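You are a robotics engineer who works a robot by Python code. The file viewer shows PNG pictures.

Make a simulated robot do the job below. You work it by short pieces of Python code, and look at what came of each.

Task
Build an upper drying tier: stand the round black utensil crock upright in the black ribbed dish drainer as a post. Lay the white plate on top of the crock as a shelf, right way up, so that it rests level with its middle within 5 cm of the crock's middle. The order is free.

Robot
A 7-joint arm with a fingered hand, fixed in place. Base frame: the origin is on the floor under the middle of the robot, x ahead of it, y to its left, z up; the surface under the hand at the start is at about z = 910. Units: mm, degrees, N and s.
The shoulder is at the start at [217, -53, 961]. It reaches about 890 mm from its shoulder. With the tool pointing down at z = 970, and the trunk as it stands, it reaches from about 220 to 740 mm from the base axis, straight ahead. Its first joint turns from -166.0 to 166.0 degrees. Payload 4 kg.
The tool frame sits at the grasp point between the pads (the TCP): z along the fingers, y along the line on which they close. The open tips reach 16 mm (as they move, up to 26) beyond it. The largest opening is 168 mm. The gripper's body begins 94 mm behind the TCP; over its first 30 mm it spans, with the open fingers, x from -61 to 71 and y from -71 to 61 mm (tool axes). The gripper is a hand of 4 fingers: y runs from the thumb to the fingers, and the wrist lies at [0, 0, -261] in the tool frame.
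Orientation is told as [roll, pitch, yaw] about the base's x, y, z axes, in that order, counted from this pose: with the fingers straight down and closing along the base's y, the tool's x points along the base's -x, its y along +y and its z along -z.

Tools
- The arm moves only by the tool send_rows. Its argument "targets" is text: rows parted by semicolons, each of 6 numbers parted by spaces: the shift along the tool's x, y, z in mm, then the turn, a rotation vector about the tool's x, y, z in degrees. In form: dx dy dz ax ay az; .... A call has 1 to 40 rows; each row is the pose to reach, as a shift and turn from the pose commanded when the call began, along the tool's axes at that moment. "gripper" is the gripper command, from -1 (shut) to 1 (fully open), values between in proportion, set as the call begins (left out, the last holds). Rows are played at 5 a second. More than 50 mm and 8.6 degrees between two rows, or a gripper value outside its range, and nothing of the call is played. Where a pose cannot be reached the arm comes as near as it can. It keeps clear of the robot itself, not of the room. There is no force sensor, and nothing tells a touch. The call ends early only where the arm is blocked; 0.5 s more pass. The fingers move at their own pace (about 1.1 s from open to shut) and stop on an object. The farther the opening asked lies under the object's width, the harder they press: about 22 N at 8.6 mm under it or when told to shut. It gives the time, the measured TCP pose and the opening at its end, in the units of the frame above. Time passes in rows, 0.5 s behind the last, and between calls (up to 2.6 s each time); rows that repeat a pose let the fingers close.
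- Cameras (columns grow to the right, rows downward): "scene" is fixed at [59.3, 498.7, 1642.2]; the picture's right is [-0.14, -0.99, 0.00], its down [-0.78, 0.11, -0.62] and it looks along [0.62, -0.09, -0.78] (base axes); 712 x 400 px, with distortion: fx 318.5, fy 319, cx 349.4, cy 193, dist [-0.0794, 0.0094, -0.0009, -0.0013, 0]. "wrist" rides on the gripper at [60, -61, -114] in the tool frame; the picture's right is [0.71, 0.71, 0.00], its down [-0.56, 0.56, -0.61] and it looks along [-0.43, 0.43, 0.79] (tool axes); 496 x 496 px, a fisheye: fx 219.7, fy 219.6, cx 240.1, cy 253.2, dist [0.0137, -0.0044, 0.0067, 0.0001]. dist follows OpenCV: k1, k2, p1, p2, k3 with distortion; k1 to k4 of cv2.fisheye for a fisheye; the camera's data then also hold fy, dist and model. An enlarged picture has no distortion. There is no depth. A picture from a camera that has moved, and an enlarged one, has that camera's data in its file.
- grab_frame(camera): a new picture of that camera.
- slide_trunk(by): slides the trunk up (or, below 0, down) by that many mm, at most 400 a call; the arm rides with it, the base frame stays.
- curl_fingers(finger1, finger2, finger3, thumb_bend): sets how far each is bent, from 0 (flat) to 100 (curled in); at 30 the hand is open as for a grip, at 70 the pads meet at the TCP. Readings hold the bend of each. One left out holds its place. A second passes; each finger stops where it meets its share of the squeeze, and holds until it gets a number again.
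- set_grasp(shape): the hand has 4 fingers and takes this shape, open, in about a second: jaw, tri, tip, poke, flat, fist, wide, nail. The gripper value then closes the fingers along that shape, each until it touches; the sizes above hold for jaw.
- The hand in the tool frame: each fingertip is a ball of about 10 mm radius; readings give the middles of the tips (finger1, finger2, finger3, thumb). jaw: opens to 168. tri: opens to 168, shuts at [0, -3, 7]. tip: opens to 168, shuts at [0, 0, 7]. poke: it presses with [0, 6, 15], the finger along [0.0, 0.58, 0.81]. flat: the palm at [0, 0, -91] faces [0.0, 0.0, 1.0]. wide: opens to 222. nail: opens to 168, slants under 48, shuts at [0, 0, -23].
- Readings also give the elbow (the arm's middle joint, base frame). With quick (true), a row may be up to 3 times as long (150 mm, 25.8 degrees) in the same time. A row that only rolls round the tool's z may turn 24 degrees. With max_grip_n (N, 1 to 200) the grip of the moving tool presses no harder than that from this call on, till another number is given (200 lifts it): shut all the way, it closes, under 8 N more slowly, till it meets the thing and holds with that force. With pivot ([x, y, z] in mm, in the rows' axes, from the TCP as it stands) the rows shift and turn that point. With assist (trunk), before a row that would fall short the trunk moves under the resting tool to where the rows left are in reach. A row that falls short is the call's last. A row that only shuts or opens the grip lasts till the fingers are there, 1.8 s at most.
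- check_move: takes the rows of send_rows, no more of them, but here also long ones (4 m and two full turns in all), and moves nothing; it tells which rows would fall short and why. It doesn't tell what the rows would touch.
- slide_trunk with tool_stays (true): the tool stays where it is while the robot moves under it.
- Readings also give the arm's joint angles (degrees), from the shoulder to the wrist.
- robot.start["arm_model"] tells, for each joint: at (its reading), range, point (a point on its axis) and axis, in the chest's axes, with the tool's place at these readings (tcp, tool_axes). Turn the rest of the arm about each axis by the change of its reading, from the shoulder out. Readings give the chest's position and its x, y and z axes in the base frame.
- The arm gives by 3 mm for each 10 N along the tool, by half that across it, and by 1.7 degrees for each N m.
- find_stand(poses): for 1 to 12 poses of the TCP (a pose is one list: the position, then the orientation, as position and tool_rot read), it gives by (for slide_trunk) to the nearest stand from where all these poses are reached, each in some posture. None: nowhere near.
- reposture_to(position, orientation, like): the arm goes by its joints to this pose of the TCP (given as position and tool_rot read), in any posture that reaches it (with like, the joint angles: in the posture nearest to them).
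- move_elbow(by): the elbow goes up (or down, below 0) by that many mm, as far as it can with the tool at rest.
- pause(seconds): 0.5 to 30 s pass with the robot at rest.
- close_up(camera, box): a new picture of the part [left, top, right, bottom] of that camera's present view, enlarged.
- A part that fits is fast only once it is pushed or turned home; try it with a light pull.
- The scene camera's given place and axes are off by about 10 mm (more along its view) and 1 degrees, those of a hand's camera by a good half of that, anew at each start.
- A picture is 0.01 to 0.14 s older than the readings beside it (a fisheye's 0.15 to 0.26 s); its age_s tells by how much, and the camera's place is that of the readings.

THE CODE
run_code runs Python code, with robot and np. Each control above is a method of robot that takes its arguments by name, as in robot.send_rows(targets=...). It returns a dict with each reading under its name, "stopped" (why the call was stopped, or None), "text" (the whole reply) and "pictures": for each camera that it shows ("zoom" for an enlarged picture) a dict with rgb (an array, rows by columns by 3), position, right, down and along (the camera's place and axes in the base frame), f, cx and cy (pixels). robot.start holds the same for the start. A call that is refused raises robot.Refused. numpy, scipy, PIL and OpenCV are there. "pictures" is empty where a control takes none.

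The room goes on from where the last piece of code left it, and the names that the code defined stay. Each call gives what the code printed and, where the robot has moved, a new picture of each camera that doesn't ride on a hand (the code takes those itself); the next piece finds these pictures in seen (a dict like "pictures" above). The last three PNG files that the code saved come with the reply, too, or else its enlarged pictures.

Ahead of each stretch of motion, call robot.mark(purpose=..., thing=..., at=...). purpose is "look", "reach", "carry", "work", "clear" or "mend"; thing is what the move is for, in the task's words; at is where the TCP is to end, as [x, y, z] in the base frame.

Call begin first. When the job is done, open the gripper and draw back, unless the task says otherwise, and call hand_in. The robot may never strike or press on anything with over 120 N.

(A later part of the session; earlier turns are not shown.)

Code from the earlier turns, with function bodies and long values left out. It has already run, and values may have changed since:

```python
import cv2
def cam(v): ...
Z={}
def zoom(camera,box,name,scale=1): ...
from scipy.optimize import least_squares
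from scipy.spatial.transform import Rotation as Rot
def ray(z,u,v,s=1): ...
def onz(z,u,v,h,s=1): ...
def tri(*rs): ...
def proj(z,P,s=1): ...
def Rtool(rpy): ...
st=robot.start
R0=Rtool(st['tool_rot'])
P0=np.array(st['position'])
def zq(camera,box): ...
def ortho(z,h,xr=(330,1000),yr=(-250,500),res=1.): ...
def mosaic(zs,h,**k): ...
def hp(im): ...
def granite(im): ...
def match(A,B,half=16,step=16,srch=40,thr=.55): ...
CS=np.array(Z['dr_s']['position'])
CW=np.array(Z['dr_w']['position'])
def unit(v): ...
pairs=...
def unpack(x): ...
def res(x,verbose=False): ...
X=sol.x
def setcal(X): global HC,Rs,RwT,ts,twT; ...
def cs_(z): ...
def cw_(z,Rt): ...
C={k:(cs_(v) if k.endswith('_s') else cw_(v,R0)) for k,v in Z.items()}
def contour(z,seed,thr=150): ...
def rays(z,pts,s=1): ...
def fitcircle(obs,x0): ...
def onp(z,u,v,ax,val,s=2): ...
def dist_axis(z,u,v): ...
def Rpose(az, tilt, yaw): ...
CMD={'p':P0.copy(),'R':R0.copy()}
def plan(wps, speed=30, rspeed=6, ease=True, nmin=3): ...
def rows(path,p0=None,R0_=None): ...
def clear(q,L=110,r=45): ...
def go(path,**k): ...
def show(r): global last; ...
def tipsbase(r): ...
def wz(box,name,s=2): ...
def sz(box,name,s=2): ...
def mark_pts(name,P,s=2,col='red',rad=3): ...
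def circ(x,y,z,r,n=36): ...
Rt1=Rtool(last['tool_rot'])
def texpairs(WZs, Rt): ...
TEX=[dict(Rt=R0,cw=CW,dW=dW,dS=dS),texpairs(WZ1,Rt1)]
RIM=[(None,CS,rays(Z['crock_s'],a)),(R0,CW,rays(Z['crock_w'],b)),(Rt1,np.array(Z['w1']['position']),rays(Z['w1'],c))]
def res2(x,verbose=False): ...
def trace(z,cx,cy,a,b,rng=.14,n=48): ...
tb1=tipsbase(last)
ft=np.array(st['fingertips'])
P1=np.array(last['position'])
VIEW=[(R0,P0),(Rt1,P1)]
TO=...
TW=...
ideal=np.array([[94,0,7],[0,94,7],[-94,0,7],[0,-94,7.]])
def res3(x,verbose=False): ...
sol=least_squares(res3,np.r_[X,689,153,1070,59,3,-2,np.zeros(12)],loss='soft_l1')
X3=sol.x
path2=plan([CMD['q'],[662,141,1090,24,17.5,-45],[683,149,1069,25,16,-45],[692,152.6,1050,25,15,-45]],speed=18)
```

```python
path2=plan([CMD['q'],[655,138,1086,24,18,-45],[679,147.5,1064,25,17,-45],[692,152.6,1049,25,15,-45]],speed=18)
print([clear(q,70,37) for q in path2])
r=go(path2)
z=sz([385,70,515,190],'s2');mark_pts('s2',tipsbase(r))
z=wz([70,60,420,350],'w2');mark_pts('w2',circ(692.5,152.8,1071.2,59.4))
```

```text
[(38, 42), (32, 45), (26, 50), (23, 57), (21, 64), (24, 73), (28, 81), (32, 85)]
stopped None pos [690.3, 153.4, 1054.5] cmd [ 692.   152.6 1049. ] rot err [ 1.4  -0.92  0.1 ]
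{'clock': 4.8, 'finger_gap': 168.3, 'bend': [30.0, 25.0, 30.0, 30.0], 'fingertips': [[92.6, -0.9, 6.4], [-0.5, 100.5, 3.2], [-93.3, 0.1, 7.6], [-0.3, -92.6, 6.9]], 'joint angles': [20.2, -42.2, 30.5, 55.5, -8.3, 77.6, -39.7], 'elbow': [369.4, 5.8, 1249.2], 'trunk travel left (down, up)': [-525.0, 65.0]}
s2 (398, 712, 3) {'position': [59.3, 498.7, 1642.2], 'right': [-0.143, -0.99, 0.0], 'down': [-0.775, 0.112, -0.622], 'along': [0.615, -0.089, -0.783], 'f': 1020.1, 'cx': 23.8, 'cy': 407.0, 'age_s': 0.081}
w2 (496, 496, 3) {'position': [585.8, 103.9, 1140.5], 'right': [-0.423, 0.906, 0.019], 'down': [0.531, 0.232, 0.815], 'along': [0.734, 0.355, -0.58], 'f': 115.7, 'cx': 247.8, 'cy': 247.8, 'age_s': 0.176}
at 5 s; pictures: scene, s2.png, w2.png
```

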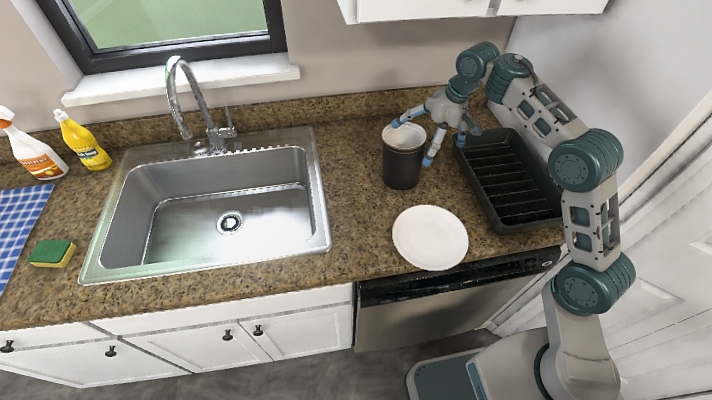

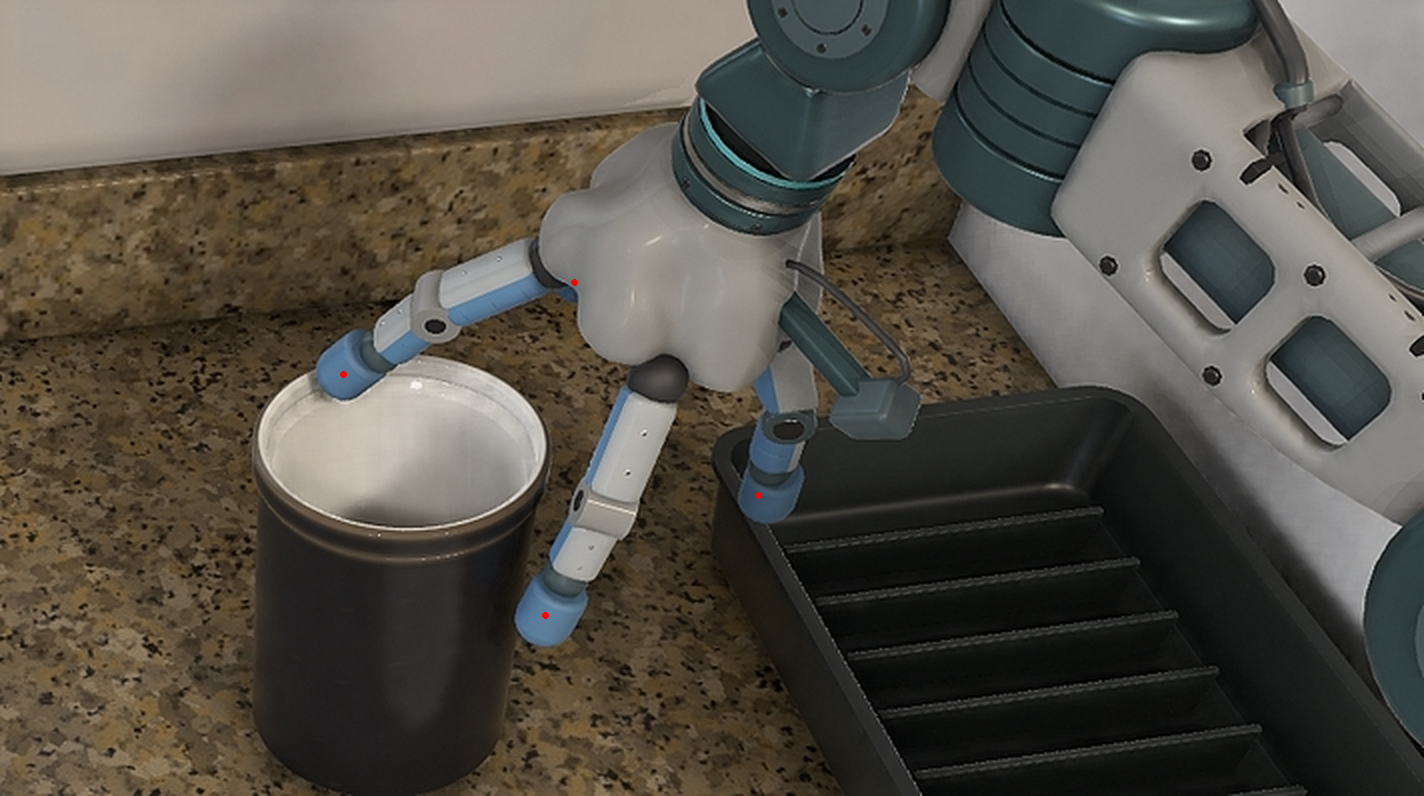

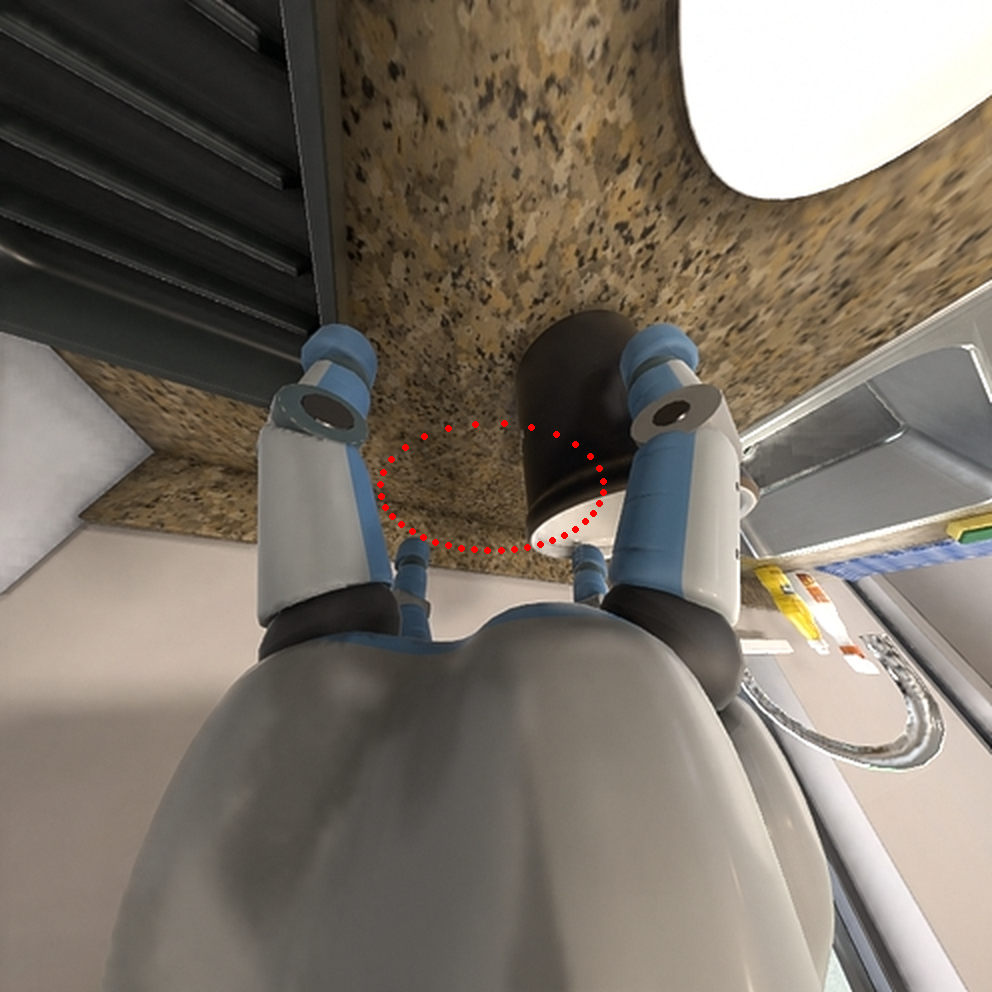

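```python
print(last['text'])
z=sz([365,110,445,200],'s3')
z=wz([240,150,400,310],'w3')
z=sz([370,100,600,290],'s3all')
```

```text
clock: 4.8
position: [690.3, 153.4, 1054.5]
tool_rot: [12.4, -10.9, -21.2]
finger_gap: 168.3
shape: jaw
bend: [30.0, 25.0, 30.0, 30.0]
fingertips: [[92.6, -0.9, 6.4], [-0.5, 100.5, 3.2], [-93.3, 0.1, 7.6], [-0.3, -92.6, 6.9]]
joint angles: [20.2, -42.2, 30.5, 55.5, -8.3, 77.6, -39.7]
elbow: [369.4, 5.8, 1249.2]
joints allow a turn about the tool's z of: [300.0, -180.0]
trunk travel left (down, up): [-525.0, 65.0]
chest position: [-0.3, -0.0, 1040.0]
chest axes: [[1.0, -0.0001, 0.0007], [0.0001, 1.0, 0.0002], [-0.0007, -0.0002, 1.0]]
s3 (398, 712, 3) {'position': [59.3, 498.7, 1642.2], 'right': [-0.143, -0.99, 0.0], 'down': [-0.775, 0.112, -0.622], 'along': [0.615, -0.089, -0.783], 'f': 1392.7, 'cx': 109.9, 'cy': 366.7, 'age_s': 0.081}
w3 (496, 496, 3) {'position': [585.8, 103.9, 1140.5], 'right': [-0.423, 0.906, 0.019], 'down': [0.531, 0.232, 0.815], 'along': [0.734, 0.355, -0.58], 'f': 510.6, 'cx': 0.1, 'cy': 325.7, 'age_s': 0.176}
s3all (398, 712, 3) {'position': [59.3, 498.7, 1642.2], 'right': [-0.143, -0.99, 0.0], 'down': [-0.775, 0.112, -0.622], 'along': [0.615, -0.089, -0.783], 'f': 627.7, 'cx': 72.4, 'cy': 193.9, 'age_s': 0.081}
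at 5 s; pictures: s3.png, w3.png, s3all.png
```

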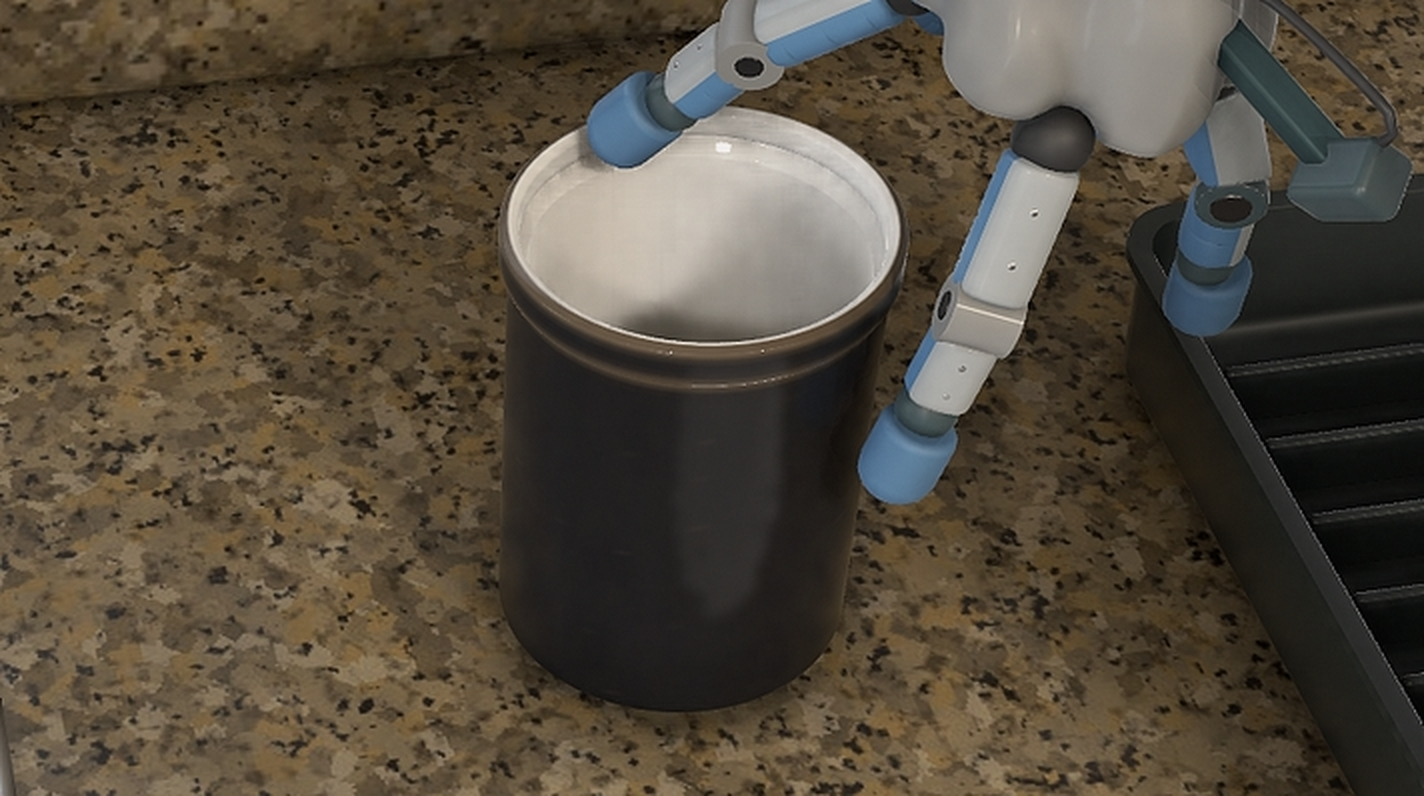

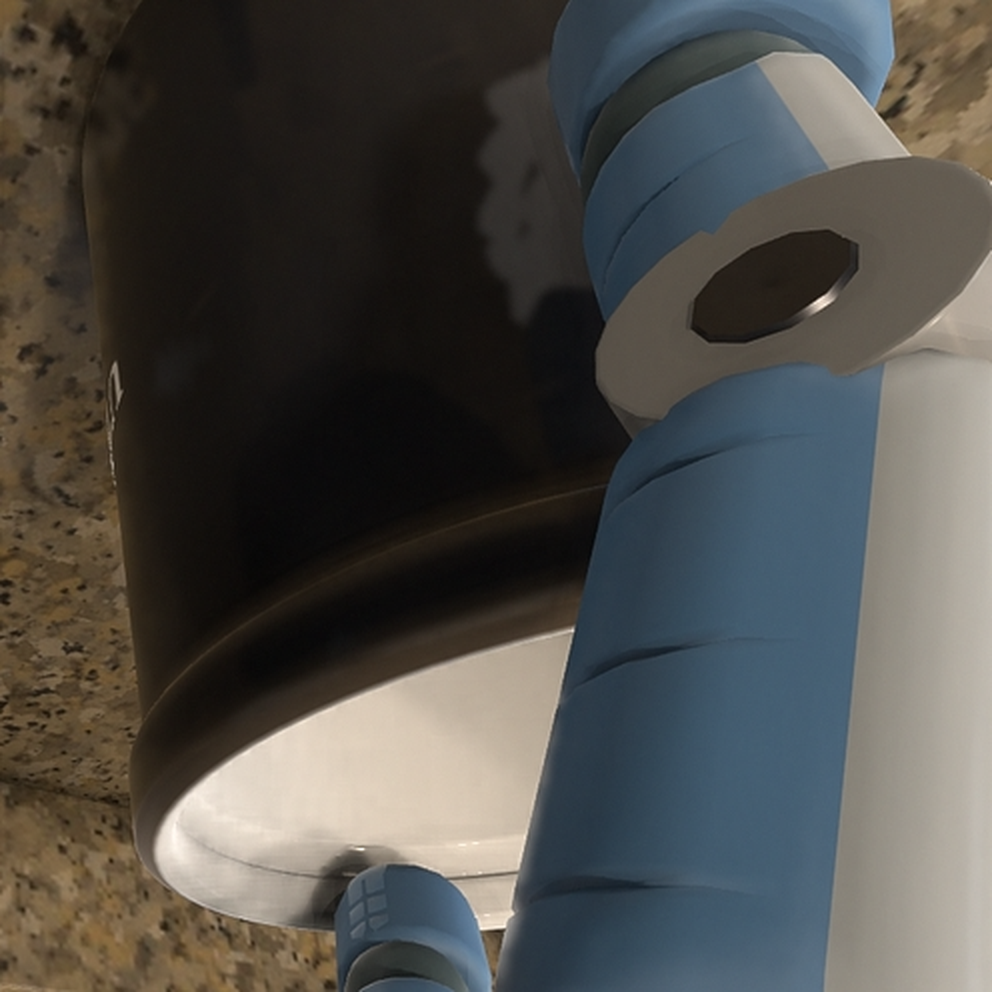

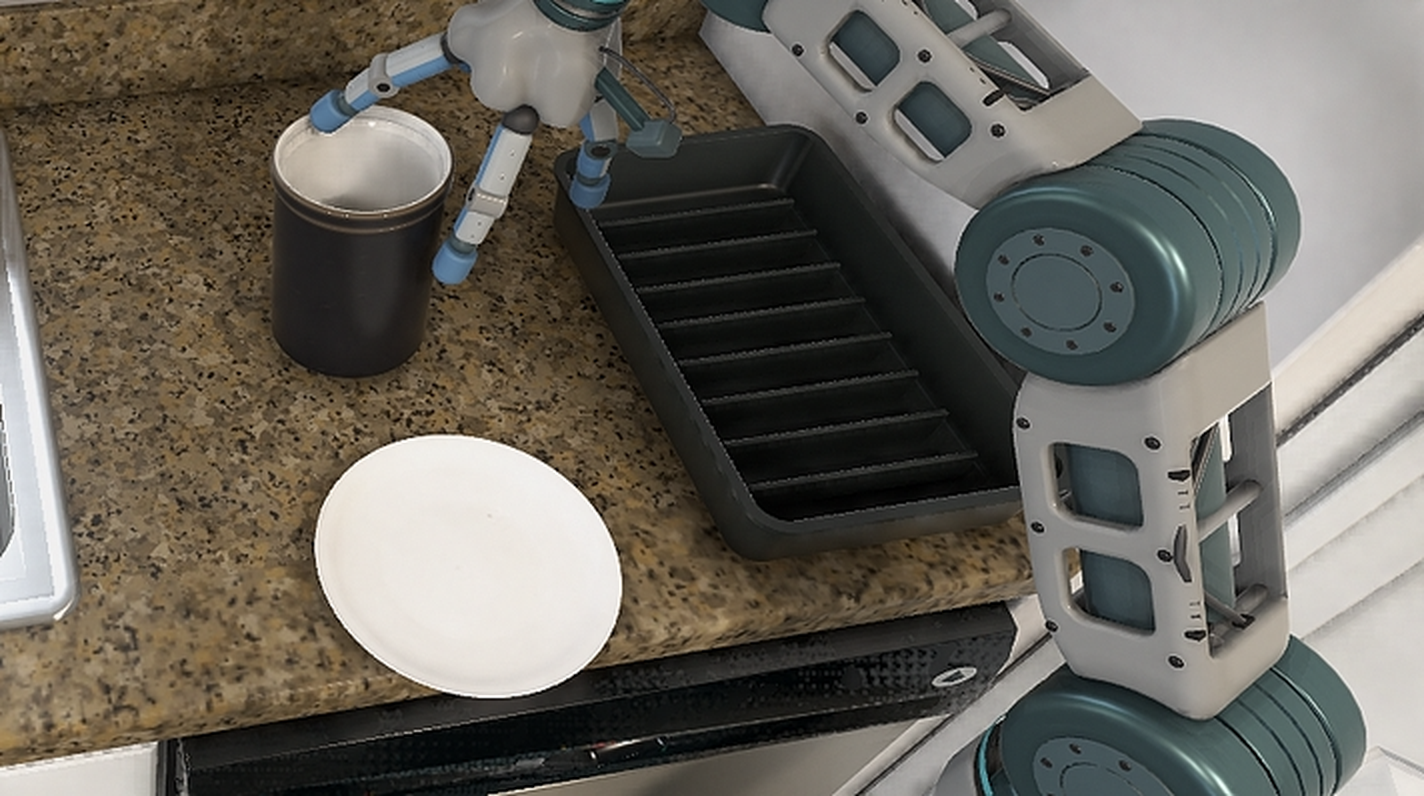

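```python
z=C['s3']
a=contour(z,(350,110),140)
a=cv2.convexHull(a.astype(np.int32))[:,0,:].astype(float)
P=np.array([onz(z,u,v,1071.2) for u,v in a])
def fit2(P,r=None,x0=(680,220,59)):
    f=lambda x:np.hypot(P[:,0]-x[0],P[:,1]-x[1])-(x[2] if r is None else r)
    s=least_squares(f,x0,loss='cauchy',f_scale=.5);return s.x,np.median(abs(s.fun))
print('rim on z=1071',fit2(P))
B=np.array([onz(z,u,v,910,2) for u,v in[(502,615),(530,662),(590,697),(670,712),(750,702),(810,670),(840,630)]]);print(B,fit2(B,57.5))
C['crock_s']=cs_(Z['crock_s'])
B0=np.array([onz(C['crock_s'],u,v,910,2) for u,v in[(450,600),(500,680),(640,722),(740,700),(790,650)]]);print('old base',fit2(B0,57.5,(690,150,57)))
c,_=fit2(P)
z=wz([200,100,420,320],'w3');mark_pts('w3',circ(c[0],c[1],1071.2,59.4));mark_pts('w3',circ(c[0],c[1],910,57.5),col='lime')
mark_pts('s3',circ(c[0],c[1],1071.2,59.4));mark_pts('s3',circ(c[0],c[1],910,57.5),col='lime')
print(tipsbase(last))
```

```text
rim on z=1071 (array([682.79, 232.84,  59.59]), np.float64(1.385597412413734))
[[668.75 286.16 910.  ]
 [646.14 281.79 910.  ]
 [627.38 265.46 910.  ]
 [616.25 240.41 910.  ]
 [615.75 212.37 910.  ]
 [625.88 187.88 910.  ]
 [641.54 172.03 910.  ]] (array([671.13, 228.55,  59.  ]), np.float64(1.313534622770831))
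old base (array([691.64, 153.54,  57.  ]), np.float64(0.7349635779560089))
w3 (496, 496, 3) {'position': [585.8, 103.9, 1140.5], 'right': [-0.423, 0.906, 0.019], 'down': [0.531, 0.232, 0.815], 'along': [0.734, 0.355, -0.58], 'f': 317.0, 'cx': 69.6, 'cy': 364.7, 'age_s': 0.176}
[[ 606.84  186.3  1030.66]
 [ 723.25  246.64 1072.72]
 [ 777.65  121.38 1064.87]
 [ 663.1    68.54 1028.41]]
at 5 s; pictures: w3.png, s3.png
```

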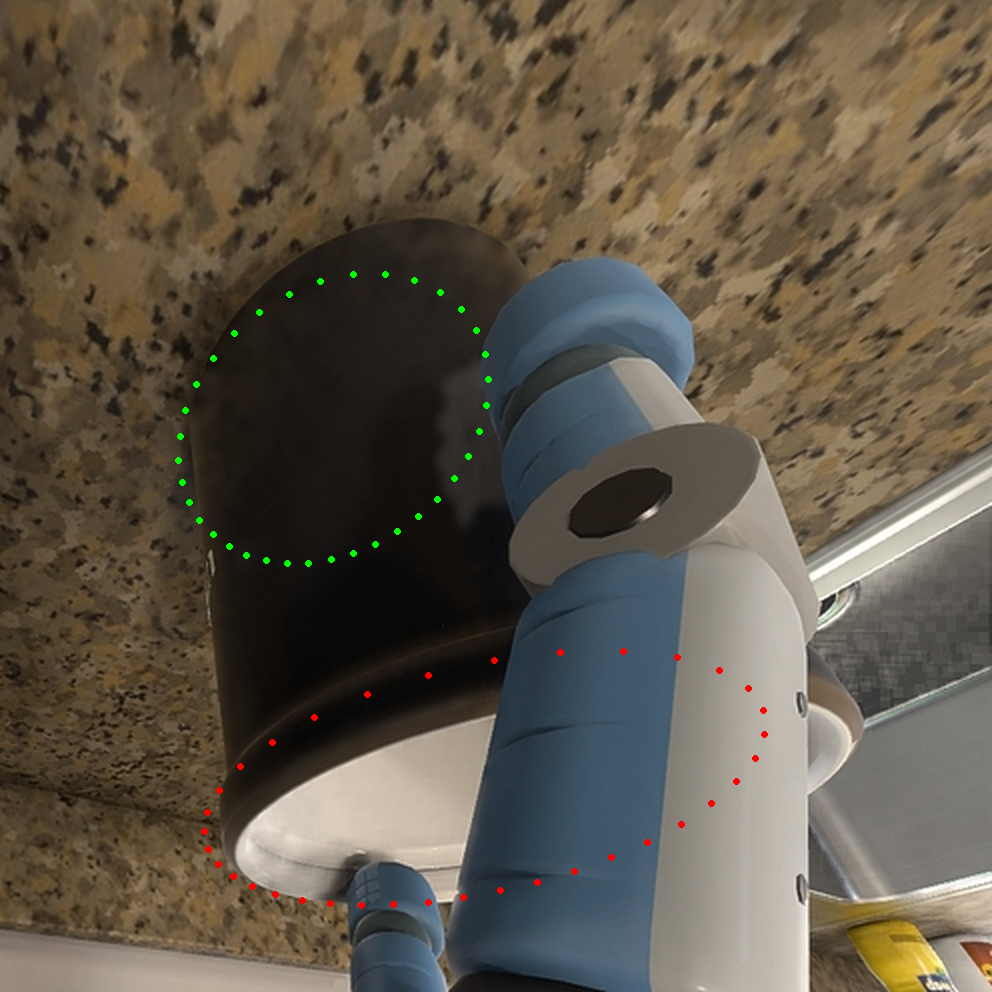

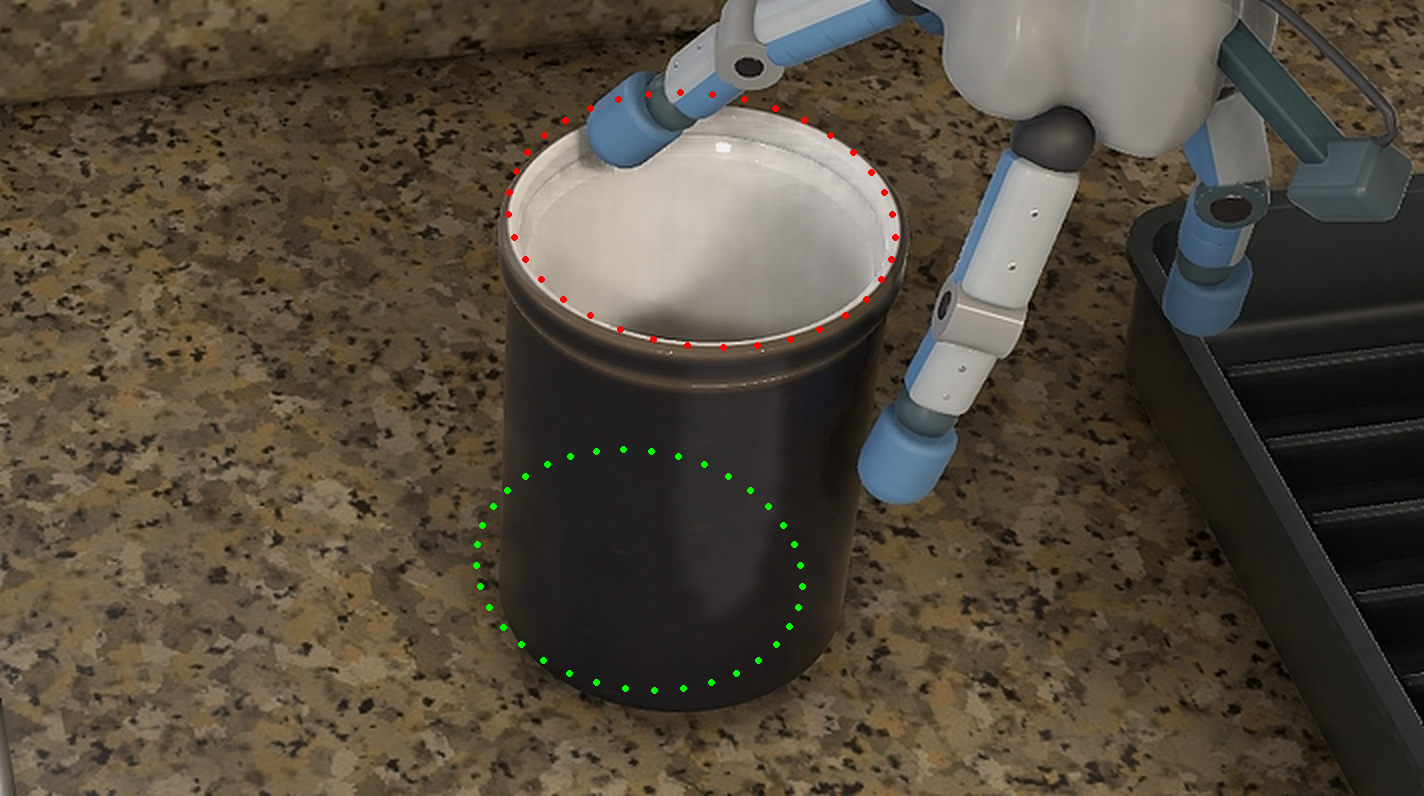

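```python
obsRim=[(C['s3'],[(510,215),(522,178),(560,140),(760,110),(830,137),(885,185),(900,230),(870,300),(790,338),(710,345),(620,326),(540,280)]),
        (C['w3'],[(495,716),(420,738),(340,770),(270,812),(237,852),(260,885),(330,902),(835,712),(852,740),(825,778)])]
obsBase=[(C['s3'],[(530,662),(590,697),(670,712),(750,702),(810,670)]),(C['w3'],[(215,335),(280,265),(350,230),(420,218),(490,233)])]
def crock_fit(obsRim,obsBase,x0,ground=910,H=161.2):
    def geom(x):
        n=unit(np.array([x[2],x[3],1.]));zb=(ground+55*np.hypot(n[0],n[1])) if ground else x[4]
        return np.array([x[0],x[1],zb]),n
    def f(x):
        b,n=geom(x);out=[]
        for obs,h,r in((obsRim,H,59.4),(obsBase,2,57.3)):
            c=b+n*h
            for z,pts in obs:
                for u,v in pts:
                    o,d=ray(z,u,v,2);P=o+d*((c-o)@n)/(d@n);out.append(np.linalg.norm(P-c)-r)
        return np.array(out)
    s=least_squares(f,x0,loss='soft_l1');b,n=geom(s.x)
    print('base',b,'top',b+n*H,'tilt',np.degrees(np.arccos(n[2])),'dir',np.degrees(np.arctan2(n[1],n[0])),'res',np.median(abs(s.fun)))
    return b,n
b,n=crock_fit(obsRim,obsBase,[665,230,.1,.01])
```

```text
base [662.81 226.21 915.92] top [ 675.83  237.66 1076.18] tilt 6.174417418580911 dir 41.305807783799416 res 1.311876781629568
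at 5 s; pictures: none, as the robot has not moved
```

```python
FP=np.array([[44,-92],[60,-70],[75,-48],[82,-30],[88,-12],[95,0],[95,7]]);FR=np.array([12,12,12,11,11,13,11])
DIRS=np.array([[1,0],[0,1],[-1,0],[0,-1.]])
def fclear(q,cx,cy,top=1071,R=62):
    Rr=Rpose(*q[3:]);out=[]
    for d in DIRS:
        P=np.c_[FP[:,:1]*d,FP[:,1]]@Rr.T+q[:3]
        dr=np.hypot(P[:,0]-cx,P[:,1]-cy)-R;dz=P[:,2]-top
        dist=np.where((dr>0)&(dz>0),np.hypot(dr,dz),np.maximum(dr,dz))
        out.append(int((dist-FR).min()))
    return out
path3=plan([CMD['q'],[681,146,1066,25,17,-45],[659,158,1086,26,19,-45],[644,192,1091,29,18.5,-45],[647,216,1088,31,17,-45]],speed=16)
for q in path3: print(q,clear(q,62,35),fclear(q,662,226))
print(robot.check_move(targets=rows(path3))['text'])
```

```text
[ 689.33  149.65 1053.88   25.     15.6   -45.  ] (30, 83) [-1, -12, 74, 75]
[ 684.39  146.57 1061.58   25.     16.51  -45.  ] (26, 76) [3, -8, 77, 82]
[ 676.78  146.73 1070.81   25.06   17.53  -45.  ] (23, 68) [9, 2, 76, 86]
[ 666.06  152.17 1081.16   25.51   18.64  -45.  ] (24, 60) [16, 13, 71, 85]
[ 656.76  160.56 1086.93   26.22   18.99  -45.  ] (27, 58) [22, 20, 61, 80]
[ 648.69  173.92 1089.67   27.41   18.84  -45.  ] (30, 59) [27, 22, 48, 69]
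[ 644.21  188.68 1090.95   28.71   18.58  -45.  ] (29, 62) [31, 23, 38, 57]
[ 644.24  200.73 1090.54   29.74   18.12  -45.  ] (26, 61) [31, 23, 32, 46]
[ 645.48  210.23 1089.17   30.53   17.45  -45.  ] (22, 57) [30, 23, 27, 36]
[ 647.  216. 1088.   31.   17.  -45.] (19, 55) [29, 25, 25, 30]
every row is in reach
fingertips at the last pose, as now bent (base frame): [[560.0, 241.0, 1063.0], [669.0, 311.0, 1106.0], [736.0, 193.0, 1102.0], [628.0, 129.0, 1063.0]]
at 5 s; pictures: scene
```

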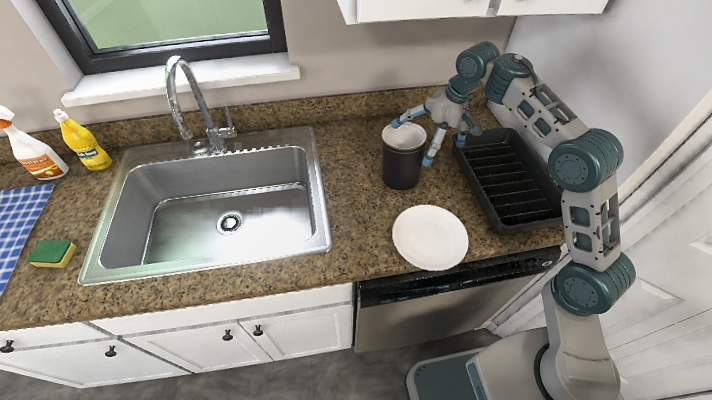

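```python
q0=CMD['q']
pre=np.array([q0+(path3[0]-q0)*.5,path3[0],(path3[0]+path3[1])/2])
path3b=np.vstack([pre,path3[1:]])
robot.mark(purpose='mend',thing='round black utensil crock',at=[647,216,1088])
r=go(path3b)
z=sz([350,60,470,200],'s4');mark_pts('s4',circ(662.5,226,1071.2,59.4))
z=wz([120,110,360,350],'w4');mark_pts('w4',circ(662.5,226,1071.2,59.4))
```

```text
stopped None pos [645.7, 217.0, 1088.5] cmd [ 647.  216. 1088.] rot err [-0.02 -0.07  0.08]
{'clock': 8.2, 'finger_gap': 168.3, 'bend': [30.0, 30.0, 30.0, 30.0], 'fingertips': [[92.6, -0.9, 6.4], [0.3, 92.7, 6.6], [-93.3, 0.1, 7.6], [-0.3, -92.6, 6.9]], 'joint angles': [14.7, -46.0, 24.9, 57.2, 0.0, 80.9, -44.8], 'elbow': [343.5, 30.3, 1262.7], 'trunk travel left (down, up)': [-525.0, 65.0]}
s4 (398, 712, 3) {'position': [59.3, 498.7, 1642.2], 'right': [-0.143, -0.99, 0.0], 'down': [-0.775, 0.112, -0.622], 'along': [0.615, -0.089, -0.783], 'f': 883.4, 'cx': 183.1, 'cy': 377.8, 'age_s': 0.061}
w4 (496, 496, 3) {'position': [547.4, 157.3, 1172.3], 'right': [-0.516, 0.857, 0.0], 'down': [0.491, 0.296, 0.819], 'along': [0.702, 0.423, -0.573], 'f': 344.6, 'cx': 248.1, 'cy': 305.2, 'age_s': 0.189}
at 8 s; pictures: scene, s4.png, w4.png
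```

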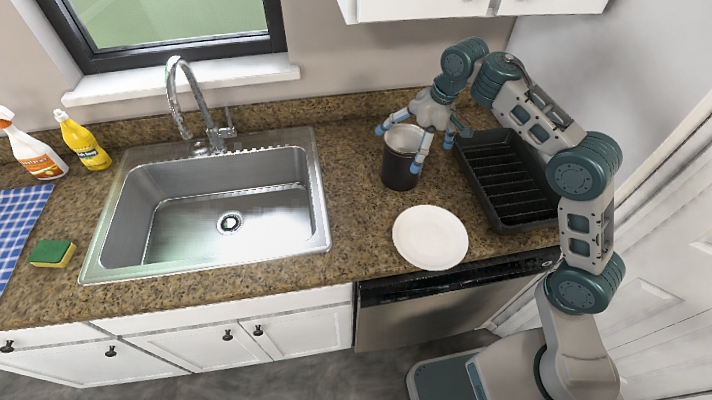

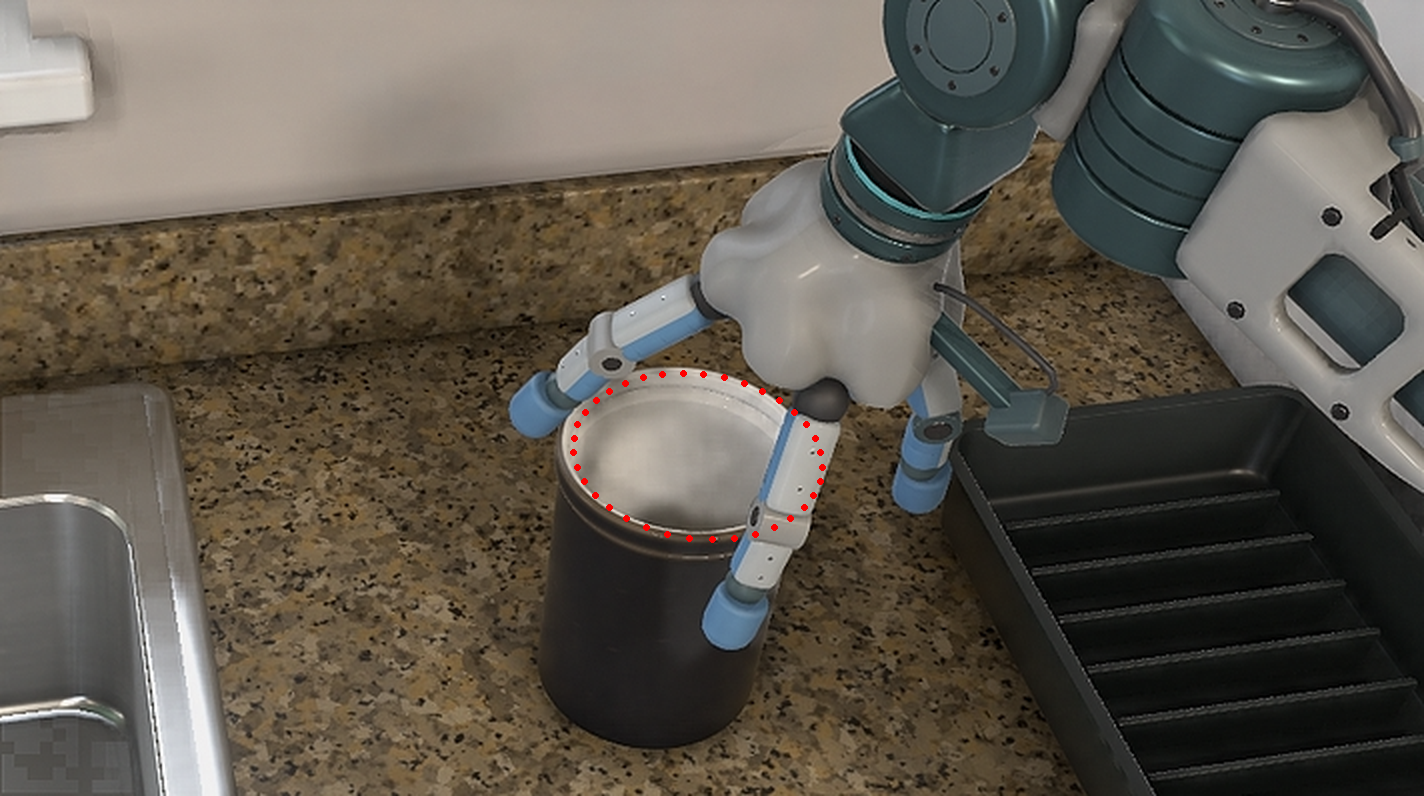

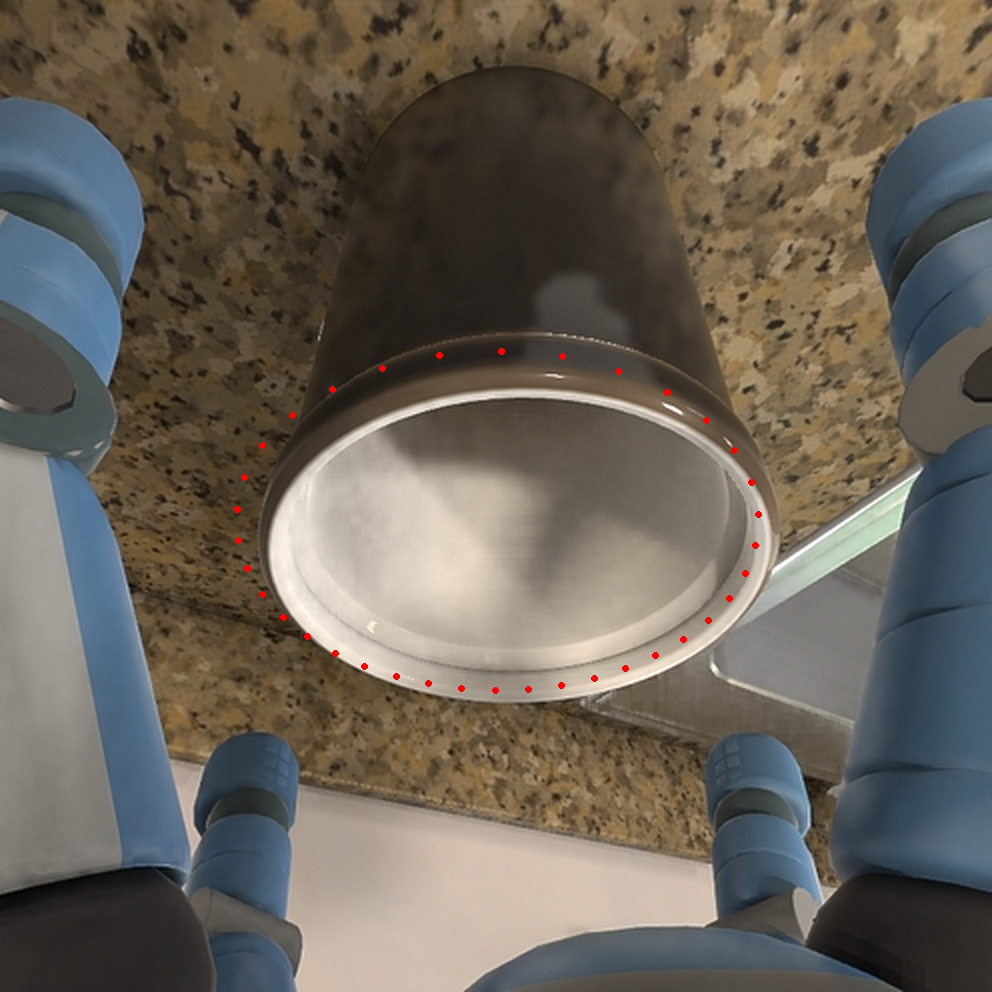

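```python
c=trace(Z['w4'],259,272.5,125,78,.06)
P=np.array([onz(C['w4'],u,v,1071.2) for u,v in c]);print(fit2(P,x0=(666,230,59)))
b,n=crock_fit([(C['w4'],[(2*u+.5,2*v+.5) for u,v in c[::4]]),(C['s4'],[(563,440),(580,490),(640,527),(700,535),(680,368),(750,378)])],[(C['w4'],[(400,115),(460,77),(520,67),(580,83),(630,120)]),(C['s4'],[(560,714),(610,741),(660,748),(720,733)])],[665,230,0.01,0.01])
```

```text
(array([666.57, 234.  ,  59.45]), np.float64(0.22239704742352728))
base [666.35 231.97 910.55] top [ 666.2   233.59 1071.75] tilt 0.577105039053412 dir 95.47074615139995 res 0.4855337815851186
at 8 s; pictures: none, as the robot has not moved
```

```python
path4=plan([CMD['q'],[659,227.5,1066,32,16.5,-45],[666.5,233,1048,32,15,-45]],speed=16)
for q in path4: print(q,clear(q,62,35),fclear(q,666.4,233))
robot.mark(purpose='reach',thing='round black utensil crock',at=[666.5,233,1048])
r=go(path4)
z=sz([350,80,470,200],'s5');mark_pts('s5',circ(666.4,233,1071.2,59.4))
z=wz([120,110,360,350],'w5');mark_pts('w5',circ(666.4,233,1071.2,59.4))
```

```text
[ 649.95  219.07 1083.18   31.35   16.97  -45.  ] (20, 59) [30, 18, 22, 34]
[ 654.86  223.88 1074.32   31.83   16.77  -45.  ] (22, 65) [25, 15, 17, 27]
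[ 660.08  228.37 1063.68   32.     16.4   -45.  ] (27, 74) [19, 14, 15, 20]
[ 664.27  231.53 1053.82   32.     15.6   -45.  ] (33, 82) [15, 12, 12, 15]
[ 666.5  233.  1048.    32.    15.   -45. ] (37, 87) [10, 11, 11, 10]
stopped None pos [666.6, 232.8, 1048.4] cmd [ 666.5  233.  1048. ] rot err [ 0.05 -0.07  0.01]
{'clock': 9.6, 'finger_gap': 168.3, 'bend': [30.0, 30.0, 30.0, 30.0], 'fingertips': [[92.6, -0.9, 6.4], [0.3, 92.7, 6.6], [-93.3, 0.1, 7.6], [-0.3, -92.6, 6.9]], 'joint angles': [14.7, -46.5, 33.0, 52.2, 0.4, 79.6, -45.6], 'elbow': [365.8, 50.0, 1240.2], 'trunk travel left (down, up)': [-525.0, 65.0]}
s5 (398, 712, 3) {'position': [59.3, 498.7, 1642.2], 'right': [-0.143, -0.99, 0.0], 'down': [-0.775, 0.112, -0.622], 'along': [0.615, -0.089, -0.783], 'f': 1034.8, 'cx': 154.5, 'cy': 374.3, 'age_s': 0.042}
w5 (496, 496, 3) {'position': [571.3, 173.8, 1137.6], 'right': [-0.528, 0.849, -0.002], 'down': [0.509, 0.318, 0.799], 'along': [0.679, 0.422, -0.601], 'f': 344.6, 'cx': 248.1, 'cy': 305.2, 'age_s': 0.17}
at 10 s; pictures: scene, s5.png, w5.png
```

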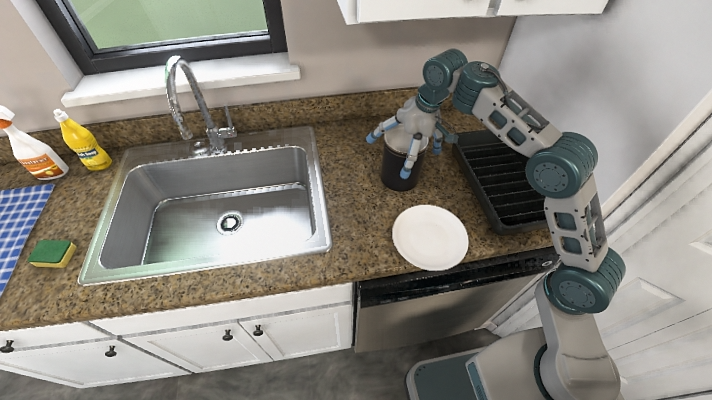

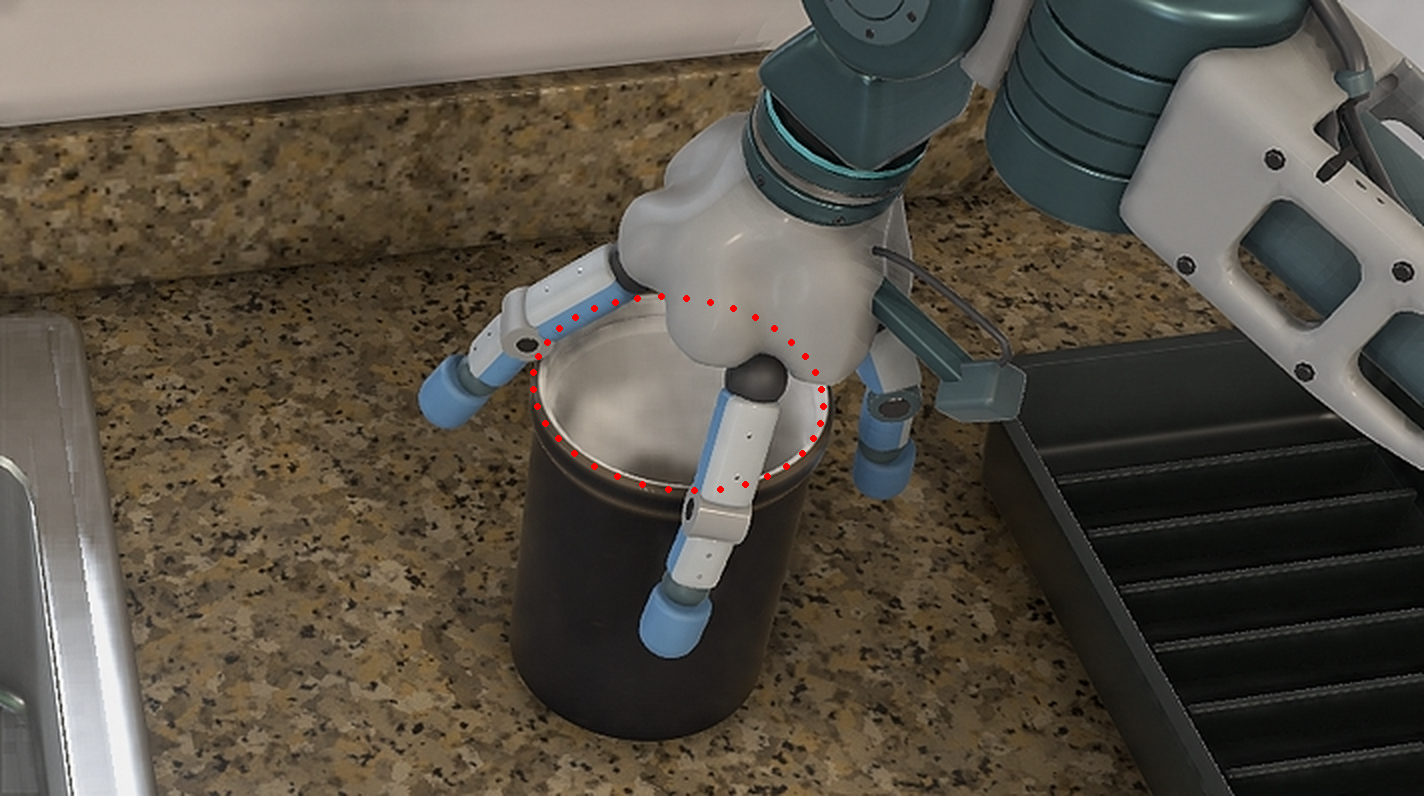

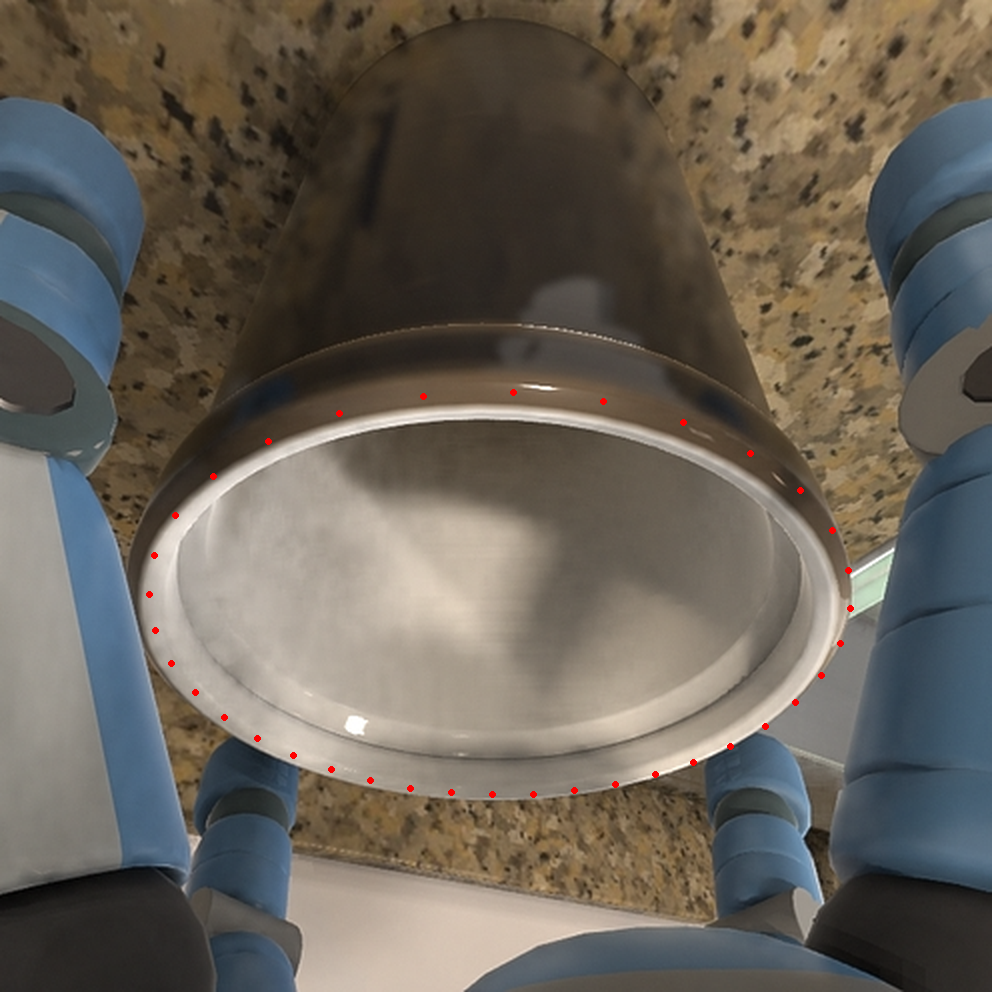

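```python
r=robot.send_rows(targets='0 0 0 0 0 0',gripper=-1);show(r)
print(tipsbase(r))
z=sz([350,80,470,200],'s6');mark_pts('s6',circ(666.4,233,1071.2,59.4))
z=wz([120,110,360,350],'w6');mark_pts('w6',circ(666.4,233,1071.2,59.4))
```

```text
stopped None pos [666.4, 232.7, 1048.1] cmd [ 666.5  233.  1048. ] rot err [ 0.05 -0.07 -0.09]
{'clock': 12.0, 'finger_gap': 120.2, 'bend': [42.0, 41.0, 40.0, 41.0], 'fingertips': [[68.2, -0.7, 5.6], [0.0, 69.4, 7.2], [-72.3, -0.5, 5.8], [-0.1, -70.3, 5.8]], 'joint angles': [14.7, -46.5, 33.0, 52.3, 0.1, 79.6, -45.4], 'elbow': [365.8, 50.0, 1240.2], 'trunk travel left (down, up)': [-525.0, 65.0]}
[[ 602.48  249.13 1030.02]
 [ 682.28  300.39 1053.93]
 [ 736.5   215.71 1055.71]
 [ 653.3   165.91 1029.57]]
s6 (398, 712, 3) {'position': [59.3, 498.7, 1642.2], 'right': [-0.143, -0.99, 0.0], 'down': [-0.775, 0.112, -0.622], 'along': [0.615, -0.089, -0.783], 'f': 1034.8, 'cx': 154.5, 'cy': 374.3, 'age_s': 0.056}
w6 (496, 496, 3) {'position': [571.2, 173.8, 1137.3], 'right': [-0.528, 0.849, -0.001], 'down': [0.51, 0.318, 0.799], 'along': [0.679, 0.422, -0.601], 'f': 344.6, 'cx': 248.1, 'cy': 305.2, 'age_s': 0.184}
at 12 s; pictures: scene, s6.png, w6.png
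```

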